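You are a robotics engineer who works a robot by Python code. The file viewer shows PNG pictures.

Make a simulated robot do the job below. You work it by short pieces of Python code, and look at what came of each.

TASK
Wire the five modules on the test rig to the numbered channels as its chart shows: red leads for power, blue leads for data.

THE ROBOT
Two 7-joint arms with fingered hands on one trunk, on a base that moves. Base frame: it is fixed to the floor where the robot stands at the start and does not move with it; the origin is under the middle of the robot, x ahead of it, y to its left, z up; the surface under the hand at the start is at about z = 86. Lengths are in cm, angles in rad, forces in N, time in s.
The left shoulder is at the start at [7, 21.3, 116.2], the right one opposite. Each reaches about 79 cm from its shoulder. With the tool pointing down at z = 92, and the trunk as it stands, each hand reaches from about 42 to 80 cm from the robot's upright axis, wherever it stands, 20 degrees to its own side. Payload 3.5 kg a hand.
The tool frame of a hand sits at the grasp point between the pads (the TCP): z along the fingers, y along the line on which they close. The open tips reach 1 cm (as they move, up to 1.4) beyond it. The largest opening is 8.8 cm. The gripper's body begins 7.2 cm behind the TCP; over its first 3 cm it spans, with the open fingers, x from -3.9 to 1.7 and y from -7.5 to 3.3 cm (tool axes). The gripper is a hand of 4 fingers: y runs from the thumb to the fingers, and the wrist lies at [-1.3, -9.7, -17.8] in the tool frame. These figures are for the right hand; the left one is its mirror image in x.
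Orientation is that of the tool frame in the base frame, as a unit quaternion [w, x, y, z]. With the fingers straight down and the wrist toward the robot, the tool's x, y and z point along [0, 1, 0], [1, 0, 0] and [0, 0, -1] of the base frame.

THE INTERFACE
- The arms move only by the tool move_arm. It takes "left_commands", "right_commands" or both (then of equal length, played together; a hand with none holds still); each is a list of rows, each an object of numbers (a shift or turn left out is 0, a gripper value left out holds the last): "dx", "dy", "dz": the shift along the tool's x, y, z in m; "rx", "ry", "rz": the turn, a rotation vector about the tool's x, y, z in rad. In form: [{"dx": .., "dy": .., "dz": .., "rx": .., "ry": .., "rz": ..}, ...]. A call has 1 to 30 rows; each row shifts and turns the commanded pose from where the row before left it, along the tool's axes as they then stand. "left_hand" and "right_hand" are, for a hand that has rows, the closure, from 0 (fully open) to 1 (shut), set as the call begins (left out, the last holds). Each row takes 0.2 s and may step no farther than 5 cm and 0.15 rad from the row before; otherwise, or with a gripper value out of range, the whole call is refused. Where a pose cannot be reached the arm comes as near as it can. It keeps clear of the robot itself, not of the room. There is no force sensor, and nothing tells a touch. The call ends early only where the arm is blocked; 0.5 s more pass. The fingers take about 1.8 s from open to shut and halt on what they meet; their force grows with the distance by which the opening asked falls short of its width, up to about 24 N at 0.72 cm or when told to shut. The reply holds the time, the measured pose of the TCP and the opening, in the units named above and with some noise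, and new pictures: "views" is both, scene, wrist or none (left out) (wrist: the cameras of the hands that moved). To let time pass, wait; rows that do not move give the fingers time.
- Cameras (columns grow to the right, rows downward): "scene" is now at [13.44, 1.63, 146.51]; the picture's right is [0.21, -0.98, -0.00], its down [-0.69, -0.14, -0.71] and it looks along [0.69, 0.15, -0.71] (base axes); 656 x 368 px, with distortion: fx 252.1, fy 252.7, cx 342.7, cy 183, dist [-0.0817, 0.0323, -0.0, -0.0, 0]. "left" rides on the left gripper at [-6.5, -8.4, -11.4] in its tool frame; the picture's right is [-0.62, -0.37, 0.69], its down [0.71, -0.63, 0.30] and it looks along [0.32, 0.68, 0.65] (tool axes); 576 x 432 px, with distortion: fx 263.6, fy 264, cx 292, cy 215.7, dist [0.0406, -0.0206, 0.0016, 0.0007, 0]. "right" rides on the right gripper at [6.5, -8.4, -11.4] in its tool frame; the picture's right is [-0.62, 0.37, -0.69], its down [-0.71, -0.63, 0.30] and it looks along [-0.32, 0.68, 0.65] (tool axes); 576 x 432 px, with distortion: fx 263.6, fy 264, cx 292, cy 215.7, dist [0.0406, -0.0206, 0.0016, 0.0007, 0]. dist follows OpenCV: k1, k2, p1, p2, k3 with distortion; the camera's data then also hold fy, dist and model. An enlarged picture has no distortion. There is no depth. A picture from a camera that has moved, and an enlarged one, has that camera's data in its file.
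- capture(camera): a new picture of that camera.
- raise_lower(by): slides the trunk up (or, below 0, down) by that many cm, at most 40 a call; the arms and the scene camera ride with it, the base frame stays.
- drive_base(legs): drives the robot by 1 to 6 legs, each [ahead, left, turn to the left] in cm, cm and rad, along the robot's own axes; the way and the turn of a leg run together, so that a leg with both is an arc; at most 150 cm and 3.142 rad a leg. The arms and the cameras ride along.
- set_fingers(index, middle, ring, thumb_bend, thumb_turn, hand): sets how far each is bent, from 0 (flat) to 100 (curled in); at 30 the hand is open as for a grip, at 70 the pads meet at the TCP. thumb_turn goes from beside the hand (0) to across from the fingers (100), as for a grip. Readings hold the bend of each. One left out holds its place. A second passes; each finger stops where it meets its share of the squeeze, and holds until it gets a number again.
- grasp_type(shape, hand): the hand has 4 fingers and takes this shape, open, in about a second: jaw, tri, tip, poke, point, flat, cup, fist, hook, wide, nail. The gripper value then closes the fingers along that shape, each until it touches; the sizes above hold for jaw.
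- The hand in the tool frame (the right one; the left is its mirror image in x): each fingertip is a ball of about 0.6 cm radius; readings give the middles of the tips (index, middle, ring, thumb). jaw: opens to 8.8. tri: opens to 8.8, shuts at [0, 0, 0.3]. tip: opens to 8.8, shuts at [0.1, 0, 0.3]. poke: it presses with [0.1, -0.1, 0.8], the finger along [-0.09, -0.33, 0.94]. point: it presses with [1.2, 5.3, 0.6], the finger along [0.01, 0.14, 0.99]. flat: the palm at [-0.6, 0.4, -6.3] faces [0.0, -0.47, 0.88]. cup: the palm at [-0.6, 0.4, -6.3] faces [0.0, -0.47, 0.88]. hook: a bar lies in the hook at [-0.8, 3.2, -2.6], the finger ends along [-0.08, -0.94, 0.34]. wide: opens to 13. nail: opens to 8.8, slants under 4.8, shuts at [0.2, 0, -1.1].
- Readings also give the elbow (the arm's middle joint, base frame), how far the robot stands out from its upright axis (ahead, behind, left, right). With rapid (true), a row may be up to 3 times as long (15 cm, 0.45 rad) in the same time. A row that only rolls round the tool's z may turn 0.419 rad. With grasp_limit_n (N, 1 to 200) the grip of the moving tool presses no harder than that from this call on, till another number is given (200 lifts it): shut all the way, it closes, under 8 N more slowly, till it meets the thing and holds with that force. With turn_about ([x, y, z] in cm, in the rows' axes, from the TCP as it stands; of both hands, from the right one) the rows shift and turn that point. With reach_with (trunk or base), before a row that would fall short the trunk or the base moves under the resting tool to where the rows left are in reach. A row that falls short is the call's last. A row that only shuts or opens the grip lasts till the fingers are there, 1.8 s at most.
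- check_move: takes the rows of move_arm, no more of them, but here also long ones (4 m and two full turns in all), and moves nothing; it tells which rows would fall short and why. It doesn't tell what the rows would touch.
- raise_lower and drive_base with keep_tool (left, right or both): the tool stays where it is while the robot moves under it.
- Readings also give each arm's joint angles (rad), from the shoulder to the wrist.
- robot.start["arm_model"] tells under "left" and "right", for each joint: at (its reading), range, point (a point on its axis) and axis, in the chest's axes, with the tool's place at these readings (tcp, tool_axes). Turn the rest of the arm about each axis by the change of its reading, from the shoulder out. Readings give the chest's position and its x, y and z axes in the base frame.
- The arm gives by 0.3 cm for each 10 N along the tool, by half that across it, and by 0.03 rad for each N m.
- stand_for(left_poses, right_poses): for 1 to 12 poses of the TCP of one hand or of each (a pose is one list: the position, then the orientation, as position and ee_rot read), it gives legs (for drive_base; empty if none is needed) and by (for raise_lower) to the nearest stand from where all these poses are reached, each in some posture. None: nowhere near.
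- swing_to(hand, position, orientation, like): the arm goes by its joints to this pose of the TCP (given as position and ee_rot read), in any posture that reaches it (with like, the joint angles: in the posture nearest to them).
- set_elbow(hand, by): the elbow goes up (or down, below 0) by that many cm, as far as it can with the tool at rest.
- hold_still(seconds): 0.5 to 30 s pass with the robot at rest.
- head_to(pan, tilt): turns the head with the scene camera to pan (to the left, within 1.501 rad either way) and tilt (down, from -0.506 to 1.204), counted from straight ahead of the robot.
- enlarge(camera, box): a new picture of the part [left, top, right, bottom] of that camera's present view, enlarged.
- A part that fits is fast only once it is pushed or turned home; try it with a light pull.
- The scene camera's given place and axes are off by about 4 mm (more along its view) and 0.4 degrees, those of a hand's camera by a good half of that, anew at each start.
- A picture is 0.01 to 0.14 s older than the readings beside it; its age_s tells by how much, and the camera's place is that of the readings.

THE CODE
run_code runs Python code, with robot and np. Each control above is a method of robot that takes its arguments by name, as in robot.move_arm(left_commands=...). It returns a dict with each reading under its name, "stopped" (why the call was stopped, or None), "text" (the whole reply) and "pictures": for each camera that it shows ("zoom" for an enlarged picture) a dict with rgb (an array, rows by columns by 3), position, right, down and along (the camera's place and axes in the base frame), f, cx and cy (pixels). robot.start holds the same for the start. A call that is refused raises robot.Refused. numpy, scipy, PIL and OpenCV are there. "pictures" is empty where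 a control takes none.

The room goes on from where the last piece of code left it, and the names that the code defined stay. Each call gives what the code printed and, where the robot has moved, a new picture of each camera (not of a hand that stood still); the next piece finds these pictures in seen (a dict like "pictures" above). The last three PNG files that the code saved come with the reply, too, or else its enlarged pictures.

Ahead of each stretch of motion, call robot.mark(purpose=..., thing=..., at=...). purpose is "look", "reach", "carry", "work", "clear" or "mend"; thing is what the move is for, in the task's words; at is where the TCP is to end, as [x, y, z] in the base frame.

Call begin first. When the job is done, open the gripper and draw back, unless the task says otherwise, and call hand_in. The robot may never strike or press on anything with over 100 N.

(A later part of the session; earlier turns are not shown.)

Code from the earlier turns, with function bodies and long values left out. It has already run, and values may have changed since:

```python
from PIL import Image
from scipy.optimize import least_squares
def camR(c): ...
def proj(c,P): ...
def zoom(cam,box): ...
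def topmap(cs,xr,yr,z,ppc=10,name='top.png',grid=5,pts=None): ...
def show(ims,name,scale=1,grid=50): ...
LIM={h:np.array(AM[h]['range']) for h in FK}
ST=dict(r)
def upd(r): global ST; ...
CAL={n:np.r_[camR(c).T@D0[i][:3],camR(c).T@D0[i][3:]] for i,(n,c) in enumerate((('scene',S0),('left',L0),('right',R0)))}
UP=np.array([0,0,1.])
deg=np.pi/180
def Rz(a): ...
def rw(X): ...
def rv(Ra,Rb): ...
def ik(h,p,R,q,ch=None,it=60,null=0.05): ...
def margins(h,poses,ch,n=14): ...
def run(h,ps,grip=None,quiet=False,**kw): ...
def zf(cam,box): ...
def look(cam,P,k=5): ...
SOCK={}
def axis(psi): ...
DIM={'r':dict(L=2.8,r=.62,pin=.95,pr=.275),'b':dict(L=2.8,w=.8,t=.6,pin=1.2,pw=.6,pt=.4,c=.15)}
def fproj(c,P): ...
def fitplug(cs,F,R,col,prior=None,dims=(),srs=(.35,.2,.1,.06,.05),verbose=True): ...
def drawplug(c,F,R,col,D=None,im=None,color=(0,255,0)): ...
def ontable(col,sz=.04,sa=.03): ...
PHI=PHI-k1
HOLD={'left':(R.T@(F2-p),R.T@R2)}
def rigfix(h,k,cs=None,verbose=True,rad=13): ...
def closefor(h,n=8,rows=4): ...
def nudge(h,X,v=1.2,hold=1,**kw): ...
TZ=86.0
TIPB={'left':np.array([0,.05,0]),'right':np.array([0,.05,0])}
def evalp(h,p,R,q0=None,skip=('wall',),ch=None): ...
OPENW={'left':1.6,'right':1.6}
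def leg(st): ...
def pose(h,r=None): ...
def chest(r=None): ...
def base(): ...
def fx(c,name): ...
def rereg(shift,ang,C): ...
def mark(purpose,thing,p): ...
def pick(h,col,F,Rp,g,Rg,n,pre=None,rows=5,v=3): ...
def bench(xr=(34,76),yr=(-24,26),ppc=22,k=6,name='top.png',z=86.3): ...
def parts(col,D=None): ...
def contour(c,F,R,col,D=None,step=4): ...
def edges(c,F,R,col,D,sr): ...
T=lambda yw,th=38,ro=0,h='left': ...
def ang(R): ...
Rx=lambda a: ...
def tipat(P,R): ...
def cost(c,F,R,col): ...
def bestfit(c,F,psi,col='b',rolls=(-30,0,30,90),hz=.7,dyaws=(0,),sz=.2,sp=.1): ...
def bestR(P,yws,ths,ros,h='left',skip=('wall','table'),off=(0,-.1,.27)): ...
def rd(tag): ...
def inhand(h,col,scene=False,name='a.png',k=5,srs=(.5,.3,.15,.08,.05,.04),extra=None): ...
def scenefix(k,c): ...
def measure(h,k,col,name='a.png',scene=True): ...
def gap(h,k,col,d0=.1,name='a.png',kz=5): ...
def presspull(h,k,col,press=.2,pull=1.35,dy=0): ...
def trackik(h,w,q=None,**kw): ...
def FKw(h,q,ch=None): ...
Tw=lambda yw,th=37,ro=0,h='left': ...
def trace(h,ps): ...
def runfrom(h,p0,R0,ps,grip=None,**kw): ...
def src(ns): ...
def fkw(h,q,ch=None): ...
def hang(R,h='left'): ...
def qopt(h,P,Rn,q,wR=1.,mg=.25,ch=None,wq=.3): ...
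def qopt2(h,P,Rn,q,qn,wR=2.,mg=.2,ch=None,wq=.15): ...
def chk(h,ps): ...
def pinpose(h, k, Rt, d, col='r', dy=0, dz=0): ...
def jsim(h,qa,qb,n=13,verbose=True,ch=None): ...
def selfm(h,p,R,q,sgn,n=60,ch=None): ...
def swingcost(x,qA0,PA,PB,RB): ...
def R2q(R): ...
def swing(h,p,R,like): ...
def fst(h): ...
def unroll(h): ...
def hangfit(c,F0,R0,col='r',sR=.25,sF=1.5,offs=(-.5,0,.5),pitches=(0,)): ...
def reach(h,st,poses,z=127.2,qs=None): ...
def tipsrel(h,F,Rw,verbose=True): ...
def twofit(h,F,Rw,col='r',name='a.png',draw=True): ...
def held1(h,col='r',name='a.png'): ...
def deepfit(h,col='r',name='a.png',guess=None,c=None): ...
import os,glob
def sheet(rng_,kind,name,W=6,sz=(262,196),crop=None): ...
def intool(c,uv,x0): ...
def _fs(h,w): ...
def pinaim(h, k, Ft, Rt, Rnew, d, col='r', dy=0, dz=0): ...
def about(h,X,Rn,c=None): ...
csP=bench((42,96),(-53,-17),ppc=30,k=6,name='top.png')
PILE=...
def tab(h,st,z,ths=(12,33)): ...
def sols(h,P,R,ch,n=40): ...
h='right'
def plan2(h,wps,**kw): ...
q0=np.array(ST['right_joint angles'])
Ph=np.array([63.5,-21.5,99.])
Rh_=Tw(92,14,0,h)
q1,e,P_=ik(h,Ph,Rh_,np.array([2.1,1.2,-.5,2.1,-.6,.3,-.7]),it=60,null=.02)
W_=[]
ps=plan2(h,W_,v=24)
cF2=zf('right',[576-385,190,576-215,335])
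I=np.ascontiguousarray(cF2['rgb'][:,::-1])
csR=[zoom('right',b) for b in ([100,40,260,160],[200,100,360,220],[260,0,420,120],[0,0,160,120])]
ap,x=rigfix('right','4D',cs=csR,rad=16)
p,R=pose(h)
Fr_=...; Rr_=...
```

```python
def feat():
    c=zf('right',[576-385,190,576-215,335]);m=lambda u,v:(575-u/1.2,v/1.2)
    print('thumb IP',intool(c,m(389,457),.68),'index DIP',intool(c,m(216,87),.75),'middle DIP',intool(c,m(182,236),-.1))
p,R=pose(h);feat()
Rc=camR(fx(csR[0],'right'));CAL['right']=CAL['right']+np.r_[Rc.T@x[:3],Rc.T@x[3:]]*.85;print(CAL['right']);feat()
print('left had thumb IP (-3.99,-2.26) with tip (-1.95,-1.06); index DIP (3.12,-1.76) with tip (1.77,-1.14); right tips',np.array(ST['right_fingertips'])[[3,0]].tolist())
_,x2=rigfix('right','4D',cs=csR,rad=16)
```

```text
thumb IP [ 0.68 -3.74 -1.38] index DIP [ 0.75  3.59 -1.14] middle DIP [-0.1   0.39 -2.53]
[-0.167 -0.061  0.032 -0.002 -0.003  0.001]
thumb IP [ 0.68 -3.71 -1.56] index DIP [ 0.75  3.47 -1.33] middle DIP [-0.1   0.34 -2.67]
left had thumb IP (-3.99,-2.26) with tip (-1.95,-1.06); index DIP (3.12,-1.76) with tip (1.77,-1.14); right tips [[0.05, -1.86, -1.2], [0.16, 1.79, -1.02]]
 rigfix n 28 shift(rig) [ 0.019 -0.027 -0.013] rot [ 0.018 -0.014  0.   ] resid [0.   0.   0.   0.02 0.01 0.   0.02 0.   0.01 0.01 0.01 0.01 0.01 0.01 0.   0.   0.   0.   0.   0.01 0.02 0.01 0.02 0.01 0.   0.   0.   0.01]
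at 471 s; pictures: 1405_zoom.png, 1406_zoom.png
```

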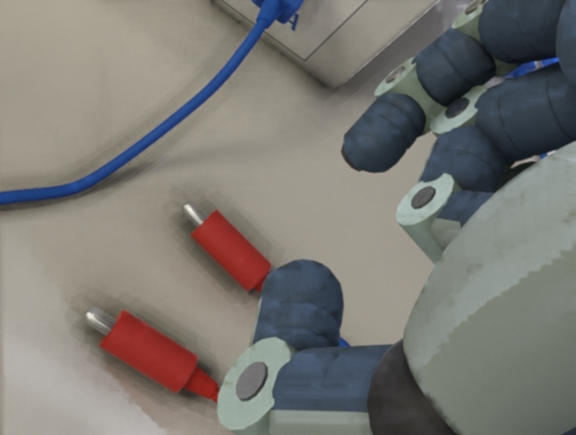

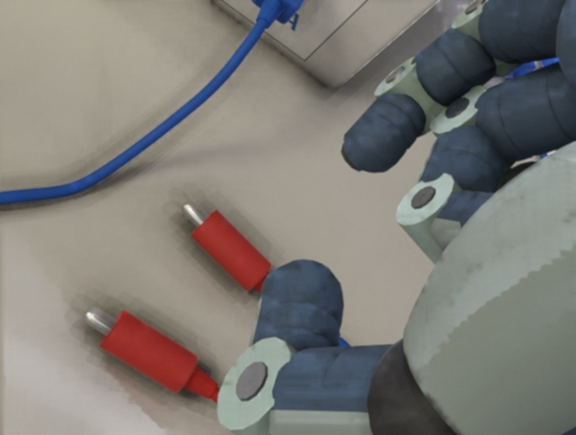

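```python
F_a=np.array([64.64,-21.05,TZ+.65]);psi=PHI+89.6*deg;R_a=Rz(psi)
Rg=Tw(psi/deg,12,0,h);G=F_a-R_a[:,0]*1.9;g=G+[0,0,.08]-Rg@np.array([.12,-.05,-1.1]);OPENW[h]=2.0
ps=plan2(h,[(g+[0,0,2.5],Rg),(g,Rg,3)],v=12,sm=.4)
run(h,ps,grip=.775);fst(h)
def tablefit(h,F,Rw,col='r',name='a.png',offs=(-.25,0,.25)):
    c=look(h,[F-Rw[:,0]*1.2],4);res_=[];hz=DIM[col]['r'] if col=='r' else (.6 if abs(Rw[2,2])>.7 else .8)
    for a in offs:
        for b in offs:
            F_,R_,_=fitplug([c],F+Rw[:,0]*a+np.cross(UP,Rw[:,0])*b,Rw,col,prior=lambda F_,R_:np.r_[(F_[2]-R_[2,0]*1.4-TZ-hz)/.05,R_[2,0]/.05,rv(Rw,R_)/.2],srs=(.4,.25,.15,.08,.05),verbose=False);res_.append((cost(c,F_,R_,col),F_,R_))
    s_,F_,R_=max(res_,key=lambda o:o[0]);print(' fit',round(s_),F_.round(2),ang(R_));tipsrel(h,F_,R_ if abs(R_[2,2])>.7 else R_@Rx(-np.sign(R_[2,1])*90*deg));show([drawplug(c,F_,R_,col)],name,scale=1.3,grid=0);return F_,R_
F_,R_=tablefit(h,F_a,R_a)
```

```text
sim rows 11 err 0.00 margin 0.21 q [ 2.12  0.92 -0.83  1.99 -0.86  0.56 -0.53] elbow [ 56. -24. 130.] {'rig': (9.2, 42, 5), 'board': (42.1, 36, 0), 'table': (0.1, 40, 10), 'wall': (22.2, 49, 10), 'box': (15.6, 36, 10)}
check: every row is in reach
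t 473.4 right [ 64.89 -22.71  85.85] err [0.03 0.12 0.22] [0.4 0.  0.3] open 1.93 q [ 2.31  1.01 -0.87  2.02 -0.73  0.52 -0.6 ] chest z 123.22
 open 1.93 tips [[0.21, 1.64, -1.0], [0.09, -1.63, -1.08]] dist 3.27 bend [71.0, 93.0, 95.0, 50.0, 100.0] t 473.4
 fit 99 [ 64.85 -21.16  86.68] yaw 87.6 pitch -2.7 roll -0.1
 tips vs plug [[-1.51, -1.6, 0.12], [-1.75, 1.67, 0.17]] mid [-1.63  0.04  0.15]
at 473 s; pictures: scene, right, a.png
```

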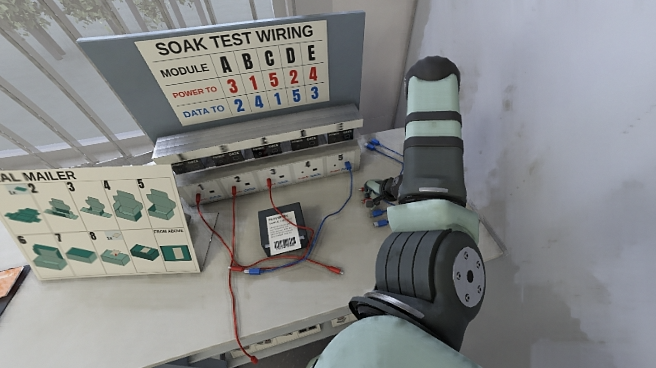

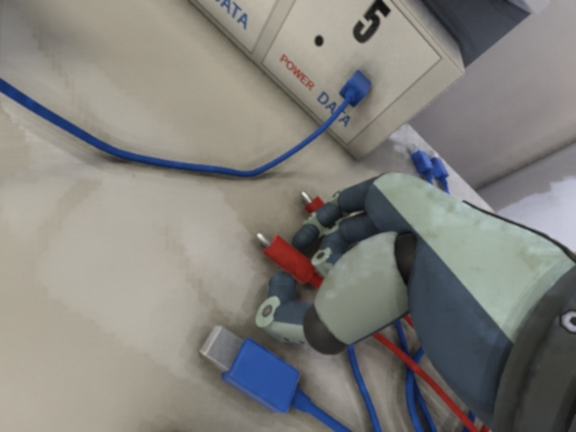

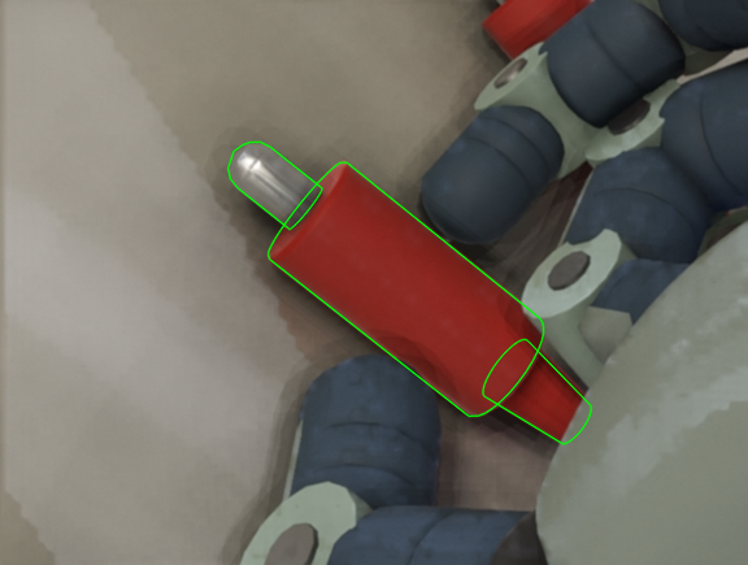

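```python
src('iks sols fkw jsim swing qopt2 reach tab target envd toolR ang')
h='right';fst(h)
F_,R_=tablefit(h,F_,R_,'r',name='a.png')
c=fx(robot.capture(camera='right')['pictures']['right'],'right');c2=fx(robot.capture(camera='scene')['pictures']['scene'],'scene')
show([c,c2],'b.png',scale=1.3)
topmap(csP,(38,98),(-62,-12),86.3,ppc=18,name='top.png')
print(TIPB if 'TIPB' in globals() else None, OPENW)
```

```text
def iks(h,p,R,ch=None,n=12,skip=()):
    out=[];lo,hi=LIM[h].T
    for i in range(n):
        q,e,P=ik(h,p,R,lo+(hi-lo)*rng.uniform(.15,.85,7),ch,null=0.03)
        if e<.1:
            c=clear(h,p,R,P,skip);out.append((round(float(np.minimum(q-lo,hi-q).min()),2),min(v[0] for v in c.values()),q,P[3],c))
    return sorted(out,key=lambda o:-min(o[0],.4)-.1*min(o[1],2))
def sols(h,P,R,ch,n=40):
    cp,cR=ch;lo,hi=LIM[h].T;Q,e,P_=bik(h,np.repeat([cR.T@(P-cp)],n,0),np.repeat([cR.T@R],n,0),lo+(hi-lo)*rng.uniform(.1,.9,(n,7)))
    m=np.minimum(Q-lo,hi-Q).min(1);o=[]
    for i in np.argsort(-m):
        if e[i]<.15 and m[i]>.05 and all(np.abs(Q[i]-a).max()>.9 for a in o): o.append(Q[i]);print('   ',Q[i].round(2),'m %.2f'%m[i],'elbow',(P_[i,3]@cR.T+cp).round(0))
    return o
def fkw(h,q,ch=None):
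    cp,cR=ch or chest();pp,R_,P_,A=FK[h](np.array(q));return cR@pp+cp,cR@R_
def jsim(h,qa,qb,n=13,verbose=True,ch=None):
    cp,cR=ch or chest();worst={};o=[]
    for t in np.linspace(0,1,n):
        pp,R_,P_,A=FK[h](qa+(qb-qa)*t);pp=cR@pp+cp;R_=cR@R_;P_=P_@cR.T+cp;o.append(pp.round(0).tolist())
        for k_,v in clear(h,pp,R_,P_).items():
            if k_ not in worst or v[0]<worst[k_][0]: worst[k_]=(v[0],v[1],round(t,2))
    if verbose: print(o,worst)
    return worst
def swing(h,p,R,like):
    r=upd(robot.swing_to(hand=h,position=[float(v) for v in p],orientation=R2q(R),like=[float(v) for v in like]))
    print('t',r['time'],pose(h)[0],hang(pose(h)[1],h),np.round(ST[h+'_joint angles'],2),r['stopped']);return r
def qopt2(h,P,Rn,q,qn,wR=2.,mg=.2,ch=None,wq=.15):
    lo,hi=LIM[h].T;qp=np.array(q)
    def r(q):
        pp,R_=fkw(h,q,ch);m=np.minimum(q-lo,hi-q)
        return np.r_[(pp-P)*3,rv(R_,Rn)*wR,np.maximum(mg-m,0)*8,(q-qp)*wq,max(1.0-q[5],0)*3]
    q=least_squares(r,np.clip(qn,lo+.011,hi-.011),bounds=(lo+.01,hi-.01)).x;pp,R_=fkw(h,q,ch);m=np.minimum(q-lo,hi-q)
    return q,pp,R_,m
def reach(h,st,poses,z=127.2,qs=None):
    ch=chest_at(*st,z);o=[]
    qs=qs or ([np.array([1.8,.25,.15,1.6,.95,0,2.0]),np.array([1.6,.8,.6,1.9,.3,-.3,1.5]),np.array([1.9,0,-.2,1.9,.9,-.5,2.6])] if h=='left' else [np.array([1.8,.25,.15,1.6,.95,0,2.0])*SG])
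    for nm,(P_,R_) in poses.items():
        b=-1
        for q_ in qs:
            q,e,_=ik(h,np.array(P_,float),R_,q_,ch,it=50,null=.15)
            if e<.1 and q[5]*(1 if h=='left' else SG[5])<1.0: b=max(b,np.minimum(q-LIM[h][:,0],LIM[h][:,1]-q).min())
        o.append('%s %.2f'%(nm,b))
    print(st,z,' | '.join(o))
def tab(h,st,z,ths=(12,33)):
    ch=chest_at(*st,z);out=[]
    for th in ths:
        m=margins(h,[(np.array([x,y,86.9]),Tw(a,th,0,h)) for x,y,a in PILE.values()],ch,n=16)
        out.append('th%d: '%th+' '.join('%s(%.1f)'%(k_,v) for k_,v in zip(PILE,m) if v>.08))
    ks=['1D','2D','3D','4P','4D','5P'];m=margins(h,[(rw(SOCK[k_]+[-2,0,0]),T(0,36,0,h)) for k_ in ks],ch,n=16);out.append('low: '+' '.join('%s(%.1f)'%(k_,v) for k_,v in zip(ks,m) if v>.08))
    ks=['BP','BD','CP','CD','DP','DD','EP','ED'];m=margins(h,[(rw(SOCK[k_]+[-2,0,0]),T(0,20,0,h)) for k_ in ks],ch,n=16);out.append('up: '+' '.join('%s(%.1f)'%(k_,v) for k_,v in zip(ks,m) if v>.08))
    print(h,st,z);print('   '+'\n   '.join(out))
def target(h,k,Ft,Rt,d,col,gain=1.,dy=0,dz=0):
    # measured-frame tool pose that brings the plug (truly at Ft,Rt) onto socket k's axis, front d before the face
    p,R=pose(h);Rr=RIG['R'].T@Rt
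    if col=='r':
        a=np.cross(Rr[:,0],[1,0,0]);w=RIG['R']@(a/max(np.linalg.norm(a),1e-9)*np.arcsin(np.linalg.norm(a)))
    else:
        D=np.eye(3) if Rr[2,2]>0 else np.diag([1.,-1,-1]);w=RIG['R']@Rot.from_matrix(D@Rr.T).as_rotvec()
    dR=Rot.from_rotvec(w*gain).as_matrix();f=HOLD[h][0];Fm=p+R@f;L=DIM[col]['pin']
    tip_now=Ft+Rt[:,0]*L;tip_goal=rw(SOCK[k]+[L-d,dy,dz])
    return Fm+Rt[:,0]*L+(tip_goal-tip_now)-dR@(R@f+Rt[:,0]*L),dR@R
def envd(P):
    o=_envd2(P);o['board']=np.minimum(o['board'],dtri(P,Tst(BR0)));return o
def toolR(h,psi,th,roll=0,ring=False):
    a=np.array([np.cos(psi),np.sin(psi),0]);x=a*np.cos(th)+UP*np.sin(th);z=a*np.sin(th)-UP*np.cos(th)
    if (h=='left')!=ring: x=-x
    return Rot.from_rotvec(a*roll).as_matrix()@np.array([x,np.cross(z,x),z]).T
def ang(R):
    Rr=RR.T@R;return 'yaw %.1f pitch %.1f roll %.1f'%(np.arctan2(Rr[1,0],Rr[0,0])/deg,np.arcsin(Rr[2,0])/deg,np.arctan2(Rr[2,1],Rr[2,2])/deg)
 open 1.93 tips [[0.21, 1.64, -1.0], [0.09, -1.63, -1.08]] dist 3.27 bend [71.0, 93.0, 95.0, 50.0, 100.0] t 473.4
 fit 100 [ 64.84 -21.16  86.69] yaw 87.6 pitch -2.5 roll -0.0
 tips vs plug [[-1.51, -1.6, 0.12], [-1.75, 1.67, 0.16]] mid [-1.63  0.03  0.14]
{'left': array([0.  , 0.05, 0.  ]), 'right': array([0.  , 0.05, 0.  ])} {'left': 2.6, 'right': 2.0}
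at 473 s; pictures: a.png, b.png, top.png
```

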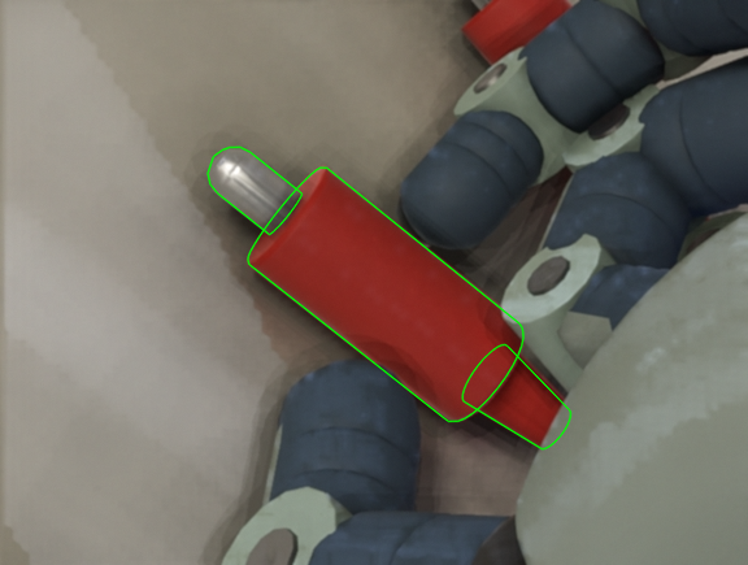

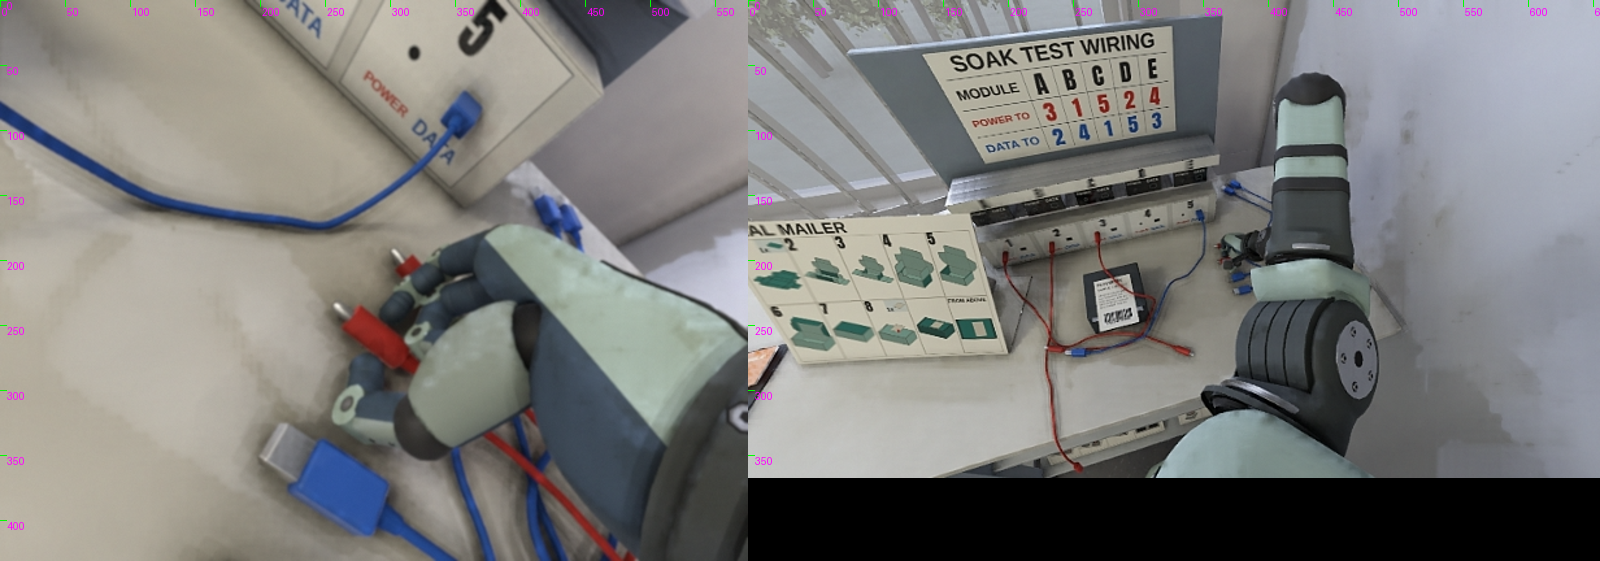

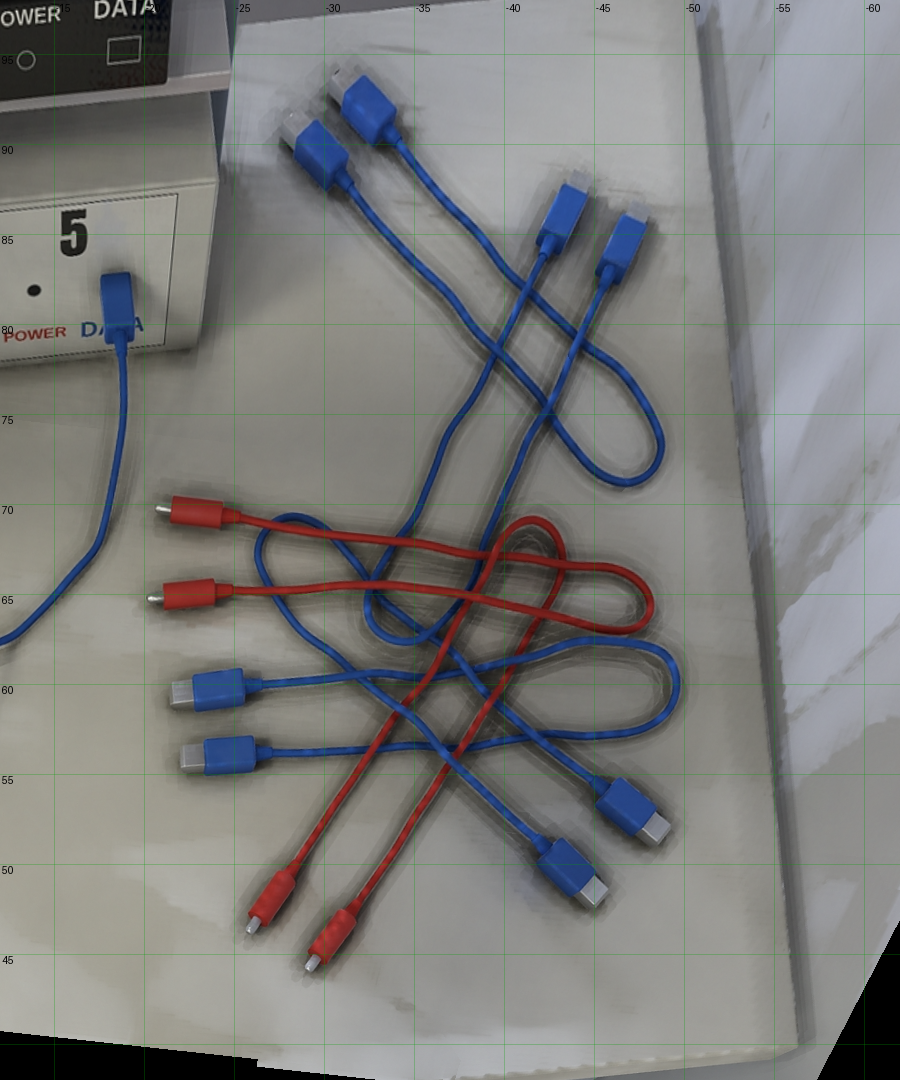

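```python
p,R=pose(h);mark('reach','red lead (plug for channel 5 power)',p-[0,0,.15])
nudge(h,[0,0,-.15],hold=0)
closefor(h,7,5);fst(h)
p,R=pose(h);HOLD[h]=(R.T@(F_-p),R.T@R_)
held1(h,'r')
for P in ((52,-14),(62,-12),(45,-20)):
    ys=np.arange(-180,180,20);m=margins(h,[(np.array([*P,86.]),Tw(a,12,0,h)) for a in ys],chest(),n=16)
    print(P,' '.join('%d(%.1f)'%(a,v) for a,v in zip(ys,m) if v>.05))
```

```text
t 474.0 right [ 64.71 -22.58  85.56] err [-0.18  0.13 -0.14] [-0.1  0.1 -0. ] open 1.93 q [ 2.3   1.01 -0.87  2.02 -0.73  0.52 -0.61] chest z 123.22
t 475.8 open 0.84 [ 0.31  0.94 -0.99  0.22 -1.22 -1.18]
 open 0.84 tips [[0.31, 0.94, -0.99], [0.22, -1.22, -1.18]] dist 2.17 bend [74.0, 99.0, 100.0, 50.0, 100.0] t 475.8
 score [0.75 0.3 ]
 in tool [ 1.67 -0.12 -0.71] was [ 1.59  0.23 -0.82] tilt 18.7 yaw -0.6 roll -0.4 open 0.84 tipdist 2.17 score [0.85 0.05] edges 114
  [[-1.39, -1.04, -0.17], [-1.51, 1.12, -0.02]]
(52, -14) -180(0.5) -160(0.6) -140(0.5) -120(0.7) -100(0.6) -80(0.4) -60(0.3) -40(0.4) -20(0.4) 0(0.3) 20(0.2) 40(0.1) 100(0.1) 120(0.2) 140(0.3) 160(0.4)
(62, -12) -180(0.8) -160(0.9) -140(0.7) -120(0.8) -100(0.5) -80(0.6) -60(0.4) -40(0.6) -20(0.7) 0(0.6) 20(0.5) 40(0.4) 60(0.3) 80(0.3) 100(0.4) 120(0.5) 140(0.6) 160(0.7)
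(45, -20) -180(0.3) -160(0.4) -140(0.4) -120(0.5) -100(0.4) -80(0.2) -60(0.1) -40(0.2) -20(0.1) 120(0.1) 140(0.2) 160(0.3)
at 476 s; pictures: scene, right, a.png
```

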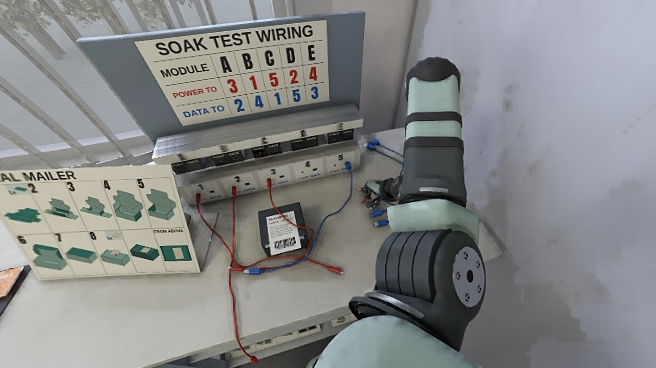

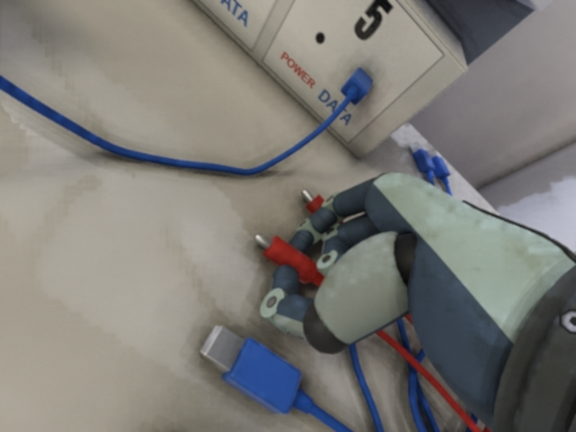

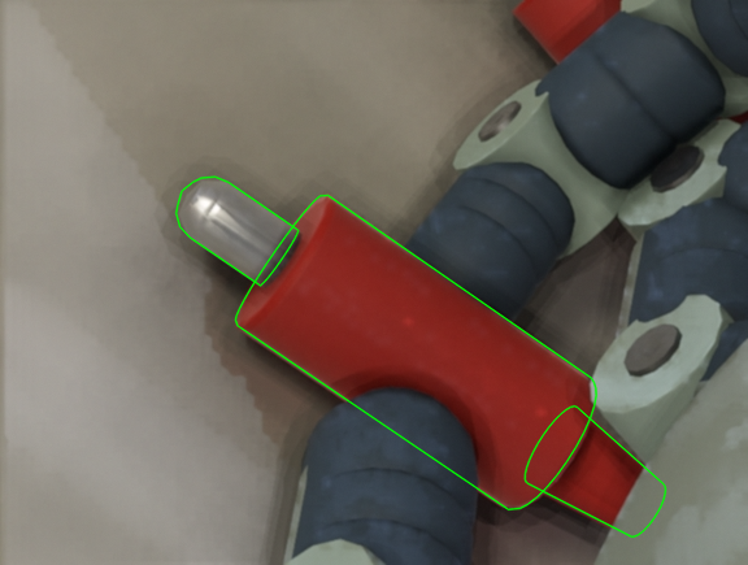

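```python
p,R=pose(h);print(p,hang(R,h))
W=lambda y,t,r=0:Tw(y,t,r,'right')
wps=[(p+[.5,-1,4],W(93,20),9),((68,-27,100),W(75,52),14),((70,-33,116),W(40,80),16),((70,-38,130),W(15,95),14),((70,-40,141),W(5,105),12)]
ps=plan2(h,wps,w=.6);trace(h,ps);print(len(ps))
```

```text
[ 64.73 -22.56  85.55] yaw 95 th 12 roll -0
sim rows 28 err 12.08 margin 0.01 q [ 2.42  0.   -1.76  2.25 -0.32  0.95  2.26] elbow [ 43.  -6. 146.] {'rig': (8.8, 42, 4), 'board': (43.0, 36, 0), 'table': (0.1, 40, 0), 'wall': (11.5, 49, 9), 'box': (15.5, 36, 0)}
check: right hand would fall short: row 12, 13, 14, 15, 16, 18 (row 12: joint 1, 5 at its end (1 is at the shoulder); short by 0.5 cm and 0.017 rad; another posture of the arm r
0.50/3 0.50/3 0.50/3 0.48/4 0.37/4 0.28/4 0.19/4 0.12/4 0.06/4 0.01/4 0.01/4 0.01/0 0.01/0 0.01/0 0.01/0 0.01/0 0.01/0 0.01/0 0.01/0 0.01/0 0.06/4 0.17/3 0.18/3 0.19/3 0.21/3 0.24/3 0.26/3 0.26/3
28
at 476 s; pictures: scene
```

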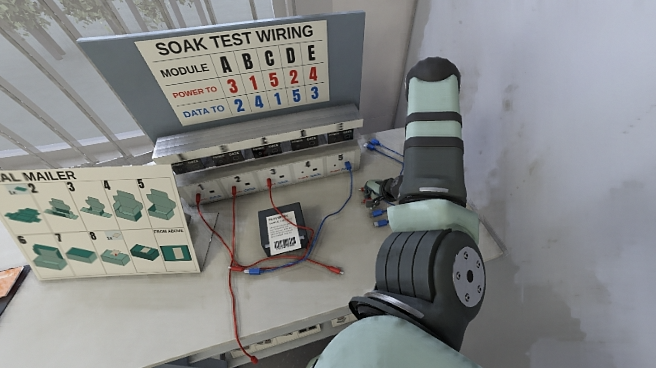

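```python
print(LIM['right'].round(2))
def topt(h,keys,q0=None,mg=.25,ws=1.0,ch=None,init=None,verbose=True):
    # keys: list of dict(p=,wp=,a=(world dir of plug axis),wa=,R=,wR=); returns joint list
    lo,hi=LIM[h].T;q0=np.array(ST[h+'_joint angles'] if q0 is None else q0);N=len(keys);ax=HOLD[h][1][:,0]
    def r(x):
        Q=x.reshape(N,7);o=[];qp=q0;dp=None
        for k,q in zip(keys,Q):
            pp,R_=fkw(h,q,ch);o.append((pp-np.array(k['p'],float))*k.get('wp',.5))
            if 'a' in k: o.append((R_@ax-np.array(k['a'],float)/np.linalg.norm(k['a']))*k.get('wa',3))
            if 'R' in k: o.append(rv(R_,k['R'])*k.get('wR',10))
            if 'q' in k: o.append((q-k['q'])*k.get('wq',1))
            o.append(np.maximum(mg-np.minimum(q-lo,hi-q),0)*10);o.append((q-qp)*ws);qp=q
        return np.concatenate(o)
    x0=np.clip(np.array([q0]*N if init is None else init),lo+.02,hi-.02).ravel()
    Q=least_squares(r,x0,bounds=(np.tile(lo+.01,N),np.tile(hi-.01,N)),max_nfev=40).x.reshape(N,7);out=[]
    for q in Q:
        pp,R_=fkw(h,q,ch);a=R_@ax;out.append((pp,R_))
        if verbose: print(pp.round(1),hang(R_,h),'| plug yaw %.0f pitch %.0f'%(np.arctan2(a[1],a[0])/deg,np.arcsin(a[2])/deg),q.round(2),'m %.2f'%np.minimum(q-lo,hi-q).min())
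    return Q,out
def dirv(y,pt): return np.array([np.cos(y*deg)*np.cos(pt*deg),np.sin(y*deg)*np.cos(pt*deg),np.sin(pt*deg)])
keys=[dict(p=p+[.5,-1,4],a=dirv(93,3),wp=2),dict(p=(68,-27,98),a=dirv(80,25),wa=2),dict(p=(71,-32,112),a=dirv(50,55),wa=2),dict(p=(72,-37,126),a=dirv(20,75)),dict(p=(72,-40,140),a=dirv(0,88))]
qi=np.array([1.97,0.26,-0.11,1.72,0.81,0.1,2.05]);q0=np.array(ST['right_joint angles'])
Q,o=topt(h,keys,init=[q0+(qi-q0)*t for t in (0,.3,.6,.9,1)])
```

```text
[[-1.15  2.97]
 [-0.4   2.57]
 [-2.57  2.57]
 [ 0.03  2.51]
 [-1.47  1.47]
 [-2.01  2.01]
 [-3.    3.  ]]
[ 65.2 -23.6  89.6] yaw 91 th 21 roll -2 | plug yaw 91 pitch 2 [ 2.36  0.95 -1.05  2.01 -0.91  0.38 -0.44] m 0.51
[ 68.  -26.9  98. ] yaw 70 th 37 roll -1 | plug yaw 70 pitch 18 [ 2.53  0.87 -1.36  2.07 -1.15  0.42 -0.1 ] m 0.32
[ 71.2 -32.  112. ] yaw 36 th 62 roll -1 | plug yaw 36 pitch 43 [ 2.72  0.64 -1.59  2.27 -1.22  0.71  0.45] m 0.25
[ 72.3 -37.1 126.1] yaw 20 th 89 roll -3 | plug yaw 14 pitch 70 [ 2.72  0.43 -1.71  2.27 -1.22  0.97  0.98] m 0.24
[ 72.  -40.  139.9] yaw 21 th 73 roll 2 | plug yaw 75 pitch 87 [ 2.72  0.31 -1.87  2.1  -1.22  1.03  1.34] m 0.25
at 476 s; pictures: none, as the robot has not moved
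```

```python
wps=[(p+[.5,-1,4],W(91,20),9),((68,-27,98),W(66,36),14),((72,-32,112),W(32,60),16),((73,-37,126),W(12,85),14),((73,-40,140),W(8,102),12)]
ps=plan2(h,wps,w=.6);trace(h,ps);print(len(ps))
k='5P';Rt=T(0,36,0,h);pre=rw(SOCK[k]+[-8,0,1])
wps2=wps+[((70,-25,125),W(8,80)),((66,-16,105),W(6,50)),(pre,Rt)]
ps2=plan2(h,wps2,w=.6);trace(h,ps2)
```

```text
sim rows 27 err 0.00 margin 0.20 q [ 2.43  0.07 -1.74  2.16 -0.39  0.92  2.18] elbow [ 45.  -8. 146.] {'rig': (8.8, 42, 4), 'board': (43.0, 36, 0), 'table': (0.1, 40, 0), 'wall': (12.0, 42, 26), 'box': (15.5, 36, 0)}
check: every row is in reach
0.50/3 0.50/3 0.49/3 0.48/3 0.43/4 0.38/4 0.34/4 0.31/4 0.27/4 0.25/4 0.24/4 0.24/4 0.26/3 0.24/3 0.22/3 0.21/3 0.20/3 0.20/3 0.20/3 0.21/3 0.23/3 0.25/3 0.27/3 0.30/3 0.33/3 0.35/3 0.35/3
27
sim rows 43 err 3.66 margin 0.01 q [ 2.    0.2  -0.14  2.    0.81  0.15  2.33] elbow [ 52.  -2. 133.] {'rig': (7.1, 36, 42), 'board': (24.1, 49, 42), 'table': (0.1, 40, 0), 'wall': (12.5, 42, 24), 'box': (7.3, 23, 42)}
check: right hand would fall short: row 22, 23, 24, 25, 26, 27, 28 (row 22: joint 4 at its end (1 is at the shoulder); short by 1.0 cm and 0.017 rad; another posture of the arm 
0.50/3 0.50/3 0.49/3 0.48/3 0.43/4 0.38/4 0.34/4 0.31/4 0.27/4 0.25/4 0.24/4 0.24/4 0.26/3 0.24/3 0.22/3 0.21/3 0.20/3 0.20/3 0.20/3 0.21/3 0.23/3 0.25/3 0.27/3 0.30/3 0.32/3 0.30/3 0.22/3 0.15/3 0.08/3 0.03/3 0.01/3 0.01/3 0.01/3 0.01/3 0.01/3 0.01/3 0.04/3 0.11/3 0.21/3 0.33/3 0.44/3 0.50/3 0.52/3
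at 476 s; pictures: scene
```

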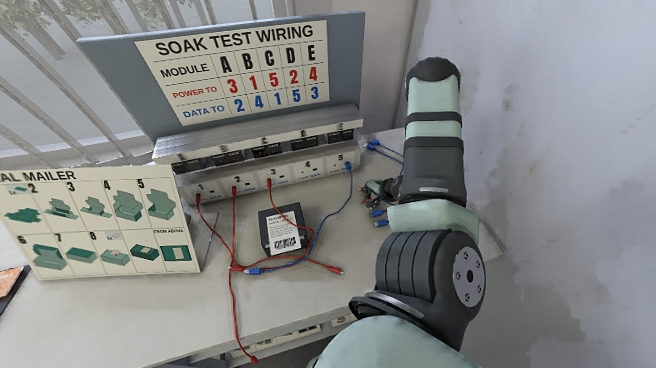

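```python
wps=[(p+[.5,-1,4],W(91,20),8),((68,-27,98),W(66,36),13),((72,-32,112),W(32,60),14),((73,-38,128),W(12,88),12)]
ps=plan2(h,wps,w=.6)
if plan2.ok:
    mark('carry','red lead for channel 5 power: lift it out of the pile',ps[-1][0]);run(h,ps);fst(h)
    held1(h,'r')
    show([zf('scene',[330,40,530,260])],'b.png',scale=2,grid=0)
```

```text
sim rows 24 err 0.00 margin 0.21 q [ 2.37  0.21 -1.67  2.28 -0.71  1.03  1.75] elbow [ 48. -10. 144.] {'rig': (8.8, 42, 4), 'board': (43.0, 36, 0), 'table': (0.1, 40, 0), 'wall': (13.8, 42, 23), 'box': (15.5, 36, 0)}
check: every row is in reach
t 481.0 right [ 73.   -38.16 128.02] err [ 0.   -0.16  0.02] [0.1 0.4 0.1] open 0.84 q [ 2.59  0.23 -1.6   2.28 -0.63  1.02  1.59] chest z 123.27
 open 0.84 tips [[0.31, 0.94, -0.99], [0.22, -1.22, -1.18]] dist 2.17 bend [74.0, 100.0, 100.0, 50.0, 100.0] t 481.0
 score [0.76 0.25]
 in tool [ 1.66 -0.08 -0.52] was [ 1.67 -0.12 -0.71] tilt 16.3 yaw -0.7 roll 0.0 open 0.84 tipdist 2.17 score [0.83 0.01] edges 116
  [[-1.44, -1.0, 0.08], [-1.56, 1.16, 0.23]]
at 482 s; pictures: scene, right, a.png, b.png
```

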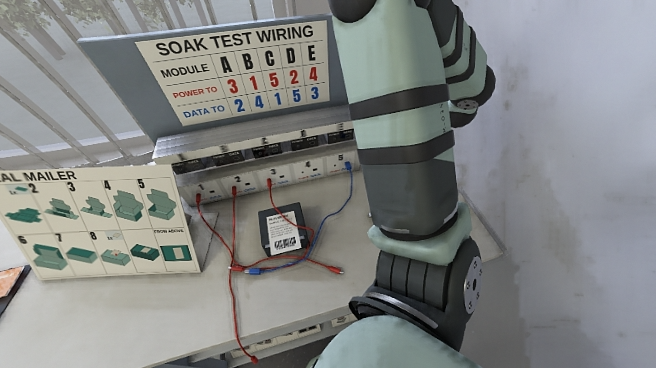

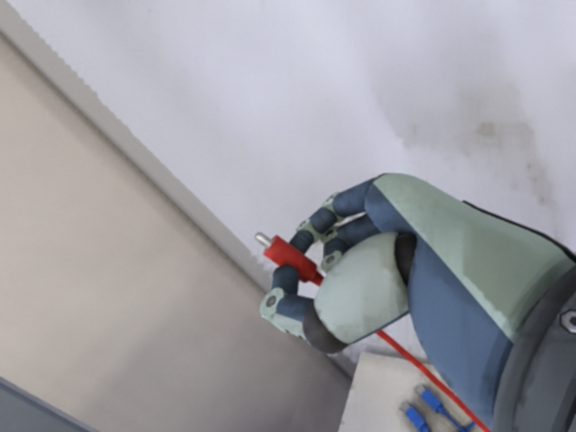

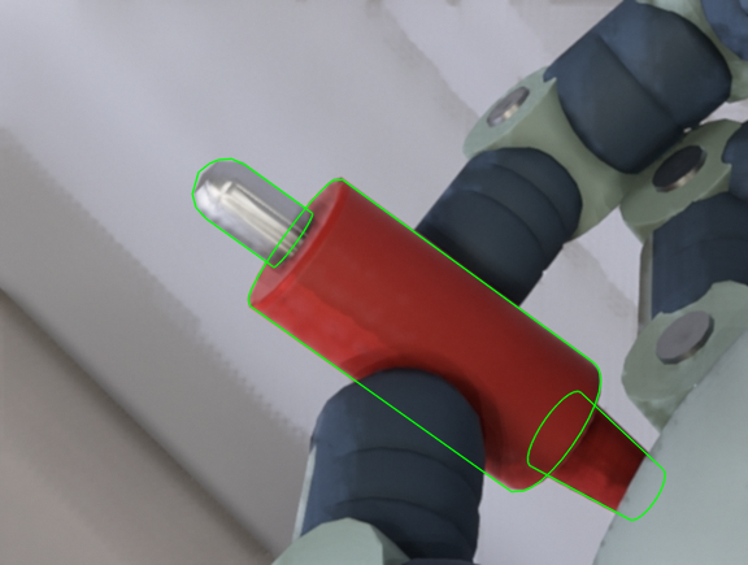

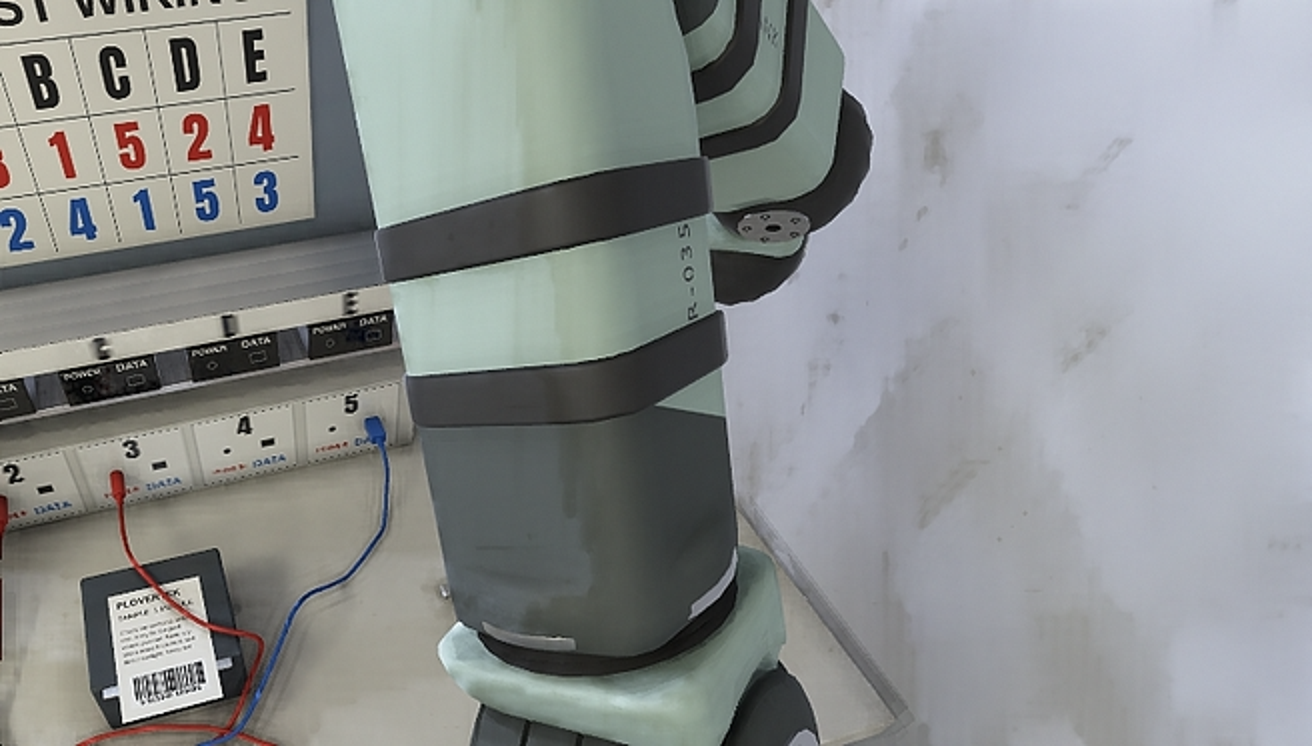

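```python
cl=fx(robot.capture(camera='left')['pictures']['left'],'left')
print(cl['position'],cl['along'],proj(cl,[[67,-39,87],[72,-38,120],[72,-38,100]]))
show([cl],'a.png',scale=1.5)
```

```text
[ 11.467  39.984 125.634] [-0.696  0.061 -0.716] [[-1597.975 58670.508]
 [  369.473  -206.146]
 [  214.813  1476.422]]
at 482 s; pictures: a.png
```

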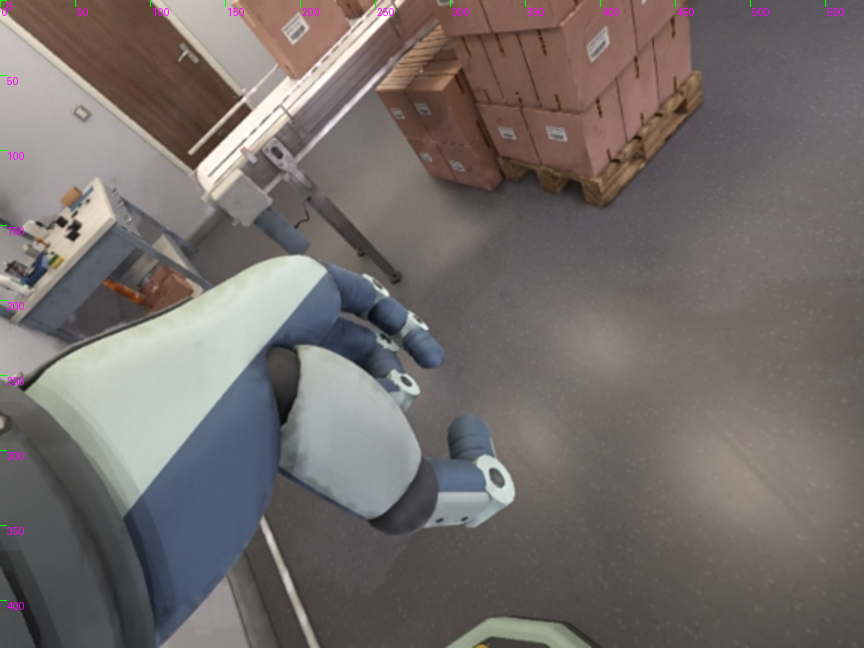

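```python
keys=[dict(p=(72,-39,144),a=dirv(0,88)),dict(p=(68,-27,147),a=dirv(0,88)),dict(p=(62,-13,145),a=dirv(0,88)),dict(p=(68,-19,132),a=dirv(0,70)),dict(p=(75,-27,116),a=dirv(0,50)),dict(p=(72,-21,101),a=dirv(6,30)),dict(p=rw(SOCK['5P']+[-7,0,1.5]),R=T(0,34,0,h),wp=2)]
q0=np.array(ST['right_joint angles'])
Q,o=topt(h,keys,init=[q0+(qi-q0)*t for t in (0,.1,.2,.4,.6,.8,1)])
```

```text
[ 71.9 -38.9 143.9] yaw 18 th 75 roll 1 | plug yaw 80 pitch 88 [ 2.72  0.11 -1.82  2.1  -0.85  0.89  1.66] m 0.25
[ 68.6 -27.1 147.2] yaw 30 th 70 roll 3 | plug yaw 166 pitch 85 [ 2.72 -0.14 -1.81  2.3  -1.12  0.87  1.5 ] m 0.22
[ 65.3 -12.8 146.3] yaw 36 th 43 roll 11 | plug yaw -164 pitch 58 [ 2.7  -0.19 -1.18  2.44 -1.14  1.76  1.32] m 0.08
[ 69.3 -19.  132.4] yaw 45 th 80 roll -22 | plug yaw 9 pitch 57 [ 2.73 -0.11 -1.71  2.33 -1.22  0.22  1.41] m 0.19
[ 75.  -27.  116.1] yaw 17 th 64 roll -18 | plug yaw -1 pitch 45 [ 2.38  0.08 -1.38  2.26 -0.63  0.55  1.79] m 0.25
[ 72.1 -21.  101. ] yaw 11 th 43 roll -13 | plug yaw 5 pitch 26 [ 2.09 -0.03 -0.93  2.23 -0.17  0.43  2.15] m 0.28
[ 70.8 -14.7  92.6] yaw 6 th 34 roll -1 | plug yaw 7 pitch 17 [ 1.89 -0.16 -0.56  2.    0.26  0.03  2.43] m 0.24
at 482 s; pictures: none, as the robot has not moved
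```

```python
for P in ((58,-12,144),(62,-10,144),(62,-4,144)):
  for th in (70,90,110):
    ys=np.arange(-100,61,20);o=[]
    for y in ys:
        e,m,c_,q=evalp(h,np.array(P,float),W(y,th),q0=[2.4,0,-1.5,2.1,0,.9,2.2]);o.append('%d:%s'%(y,'%.2f'%m if e<.1 else '-'))
    print(P,th,' '.join(o))
print(chest(),ST['chest position'])
```

```text
(58, -12, 144) 70 -100:- -80:- -60:- -40:- -20:- 0:- 20:- 40:- 60:-
(58, -12, 144) 90 -100:- -80:0.13 -60:- -40:- -20:- 0:- 20:- 40:- 60:-
(58, -12, 144) 110 -100:- -80:0.22 -60:- -40:- -20:- 0:- 20:- 40:- 60:-
(62, -10, 144) 70 -100:- -80:- -60:- -40:- -20:- 0:- 20:- 40:- 60:-
(62, -10, 144) 90 -100:- -80:0.04 -60:- -40:- -20:- 0:- 20:- 40:- 60:-
(62, -10, 144) 110 -100:- -80:0.09 -60:- -40:- -20:- 0:- 20:- 40:- 60:-
(62, -4, 144) 70 -100:- -80:- -60:- -40:- -20:- 0:- 20:- 40:- 60:-
(62, -4, 144) 90 -100:- -80:- -60:0.04 -40:- -20:- 0:- 20:- 40:- 60:-
(62, -4, 144) 110 -100:- -80:- -60:0.11 -40:- -20:- 0:- 20:- 40:- 60:-
(array([  8.2 ,  -7.87, 123.27]), array([[ 0.693, -0.721,  0.002],
       [ 0.721,  0.693,  0.   ],
       [-0.001,  0.001,  1.   ]])) [8.2, -7.87, 123.27]
at 482 s; pictures: none, as the robot has not moved
```

```python
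wps=[((74,-39,145),W(12,102),10),((78,-35,145),W(14,100),10),((78,-33,139),W(14,92),10),((77,-24,124),W(6,68,-8),13),((75,-19,108),W(6,48,-8),13),(rw(SOCK['5P']+[-9,0,6]),T(0,36,0,h),12)]
ps=plan2(h,wps,w=.6);trace(h,ps)
if plan2.ok:
    mark('carry','red lead to channel 5 power',ps[-1][0]);run(h,ps);fst(h)
    held1(h,'r')
```

```text
sim rows 37 err 0.01 margin 0.04 q [ 2.15  0.05 -0.27  2.14  0.66  0.09  2.34] elbow [ 48.  -0. 137.] {'rig': (3.7, 40, 29), 'board': (25.4, 49, 35), 'table': (10.7, 46, 36), 'wall': (12.8, 42, 8), 'box': (11.0, 21, 36)}
check: every row is in reach
0.23/3 0.24/3 0.26/3 0.28/3 0.30/3 0.33/3 0.36/3 0.39/3 0.43/3 0.45/1 0.43/1 0.41/1 0.40/1 0.39/1 0.38/1 0.36/1 0.33/1 0.28/1 0.24/1 0.19/1 0.14/1 0.10/1 0.06/1 0.04/1 0.04/1 0.04/1 0.08/1 0.13/1 0.17/1 0.20/1 0.24/1 0.27/1 0.31/1 0.35/1 0.37/3 0.37/3 0.37/3
t 491.2 right [ 68.53 -14.91  96.97] err [-0.31  0.01 -0.12] [-0.4 -0.1 -0.2] open 0.81 q [ 2.07 -0.16 -0.47  2.17  0.39  0.07  2.42] chest z 123.23
 open 0.81 tips [[0.28, 0.83, -1.12], [0.11, -1.31, -1.13]] dist 2.15 bend [75.0, 100.0, 100.0, 50.0, 100.0] t 491.2
 score [0.78 0.2 ]
 in tool [ 1.74 -0.14 -0.53] was [ 1.66 -0.08 -0.52] tilt 17.2 yaw -3.5 roll -0.1 open 0.81 tipdist 2.15 score [0.81 0.02] edges 105
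  [[-1.62, -0.87, 0.13], [-1.66, 1.28, 0.09]]
at 491 s; pictures: scene, right, a.png
```

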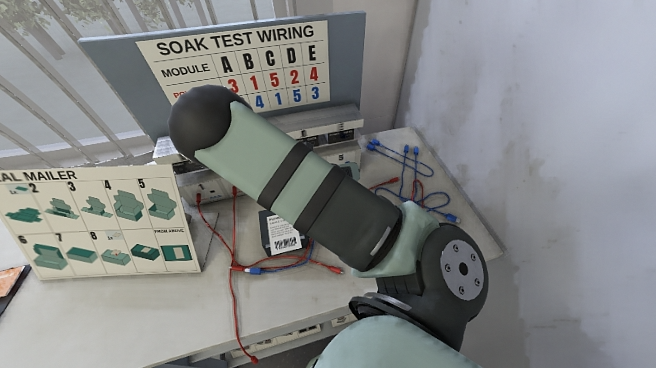

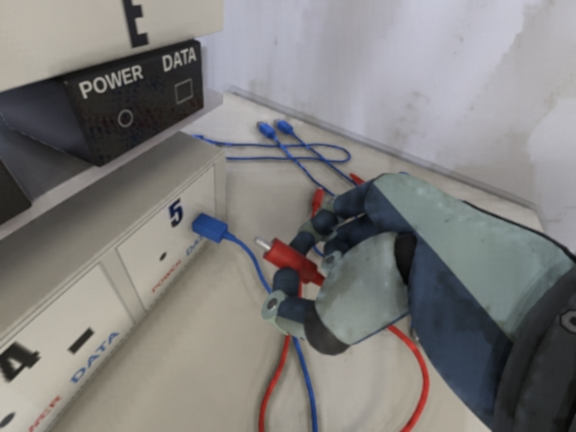

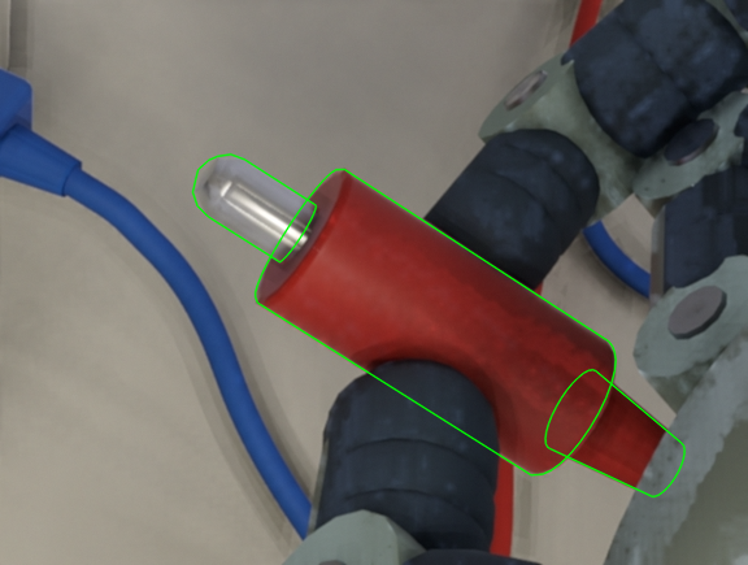

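```python
cs=bench((40,98),(-60,-8),ppc=18,name='top.png')
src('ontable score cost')
print(DIM)
```

```text
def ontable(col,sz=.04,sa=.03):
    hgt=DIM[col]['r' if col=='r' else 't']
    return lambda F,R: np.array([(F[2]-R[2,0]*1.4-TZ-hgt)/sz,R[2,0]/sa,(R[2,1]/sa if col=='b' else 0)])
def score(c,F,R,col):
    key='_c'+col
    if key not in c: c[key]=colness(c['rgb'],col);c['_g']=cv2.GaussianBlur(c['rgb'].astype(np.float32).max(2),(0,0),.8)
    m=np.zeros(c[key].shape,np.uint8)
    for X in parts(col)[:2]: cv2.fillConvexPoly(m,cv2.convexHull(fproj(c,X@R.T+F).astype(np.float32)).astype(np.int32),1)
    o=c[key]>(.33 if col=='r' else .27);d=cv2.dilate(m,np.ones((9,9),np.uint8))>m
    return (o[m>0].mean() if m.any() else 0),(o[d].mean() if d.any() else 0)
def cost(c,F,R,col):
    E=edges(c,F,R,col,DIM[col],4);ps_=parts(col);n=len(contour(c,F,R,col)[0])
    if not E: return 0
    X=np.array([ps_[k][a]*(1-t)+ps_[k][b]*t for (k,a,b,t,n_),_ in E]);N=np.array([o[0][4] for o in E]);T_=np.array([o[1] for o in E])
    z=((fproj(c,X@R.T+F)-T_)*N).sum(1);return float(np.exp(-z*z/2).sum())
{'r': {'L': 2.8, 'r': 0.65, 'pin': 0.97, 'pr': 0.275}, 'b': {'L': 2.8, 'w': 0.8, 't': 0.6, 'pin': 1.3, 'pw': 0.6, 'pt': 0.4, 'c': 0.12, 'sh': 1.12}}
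at 491 s; pictures: top.png
```

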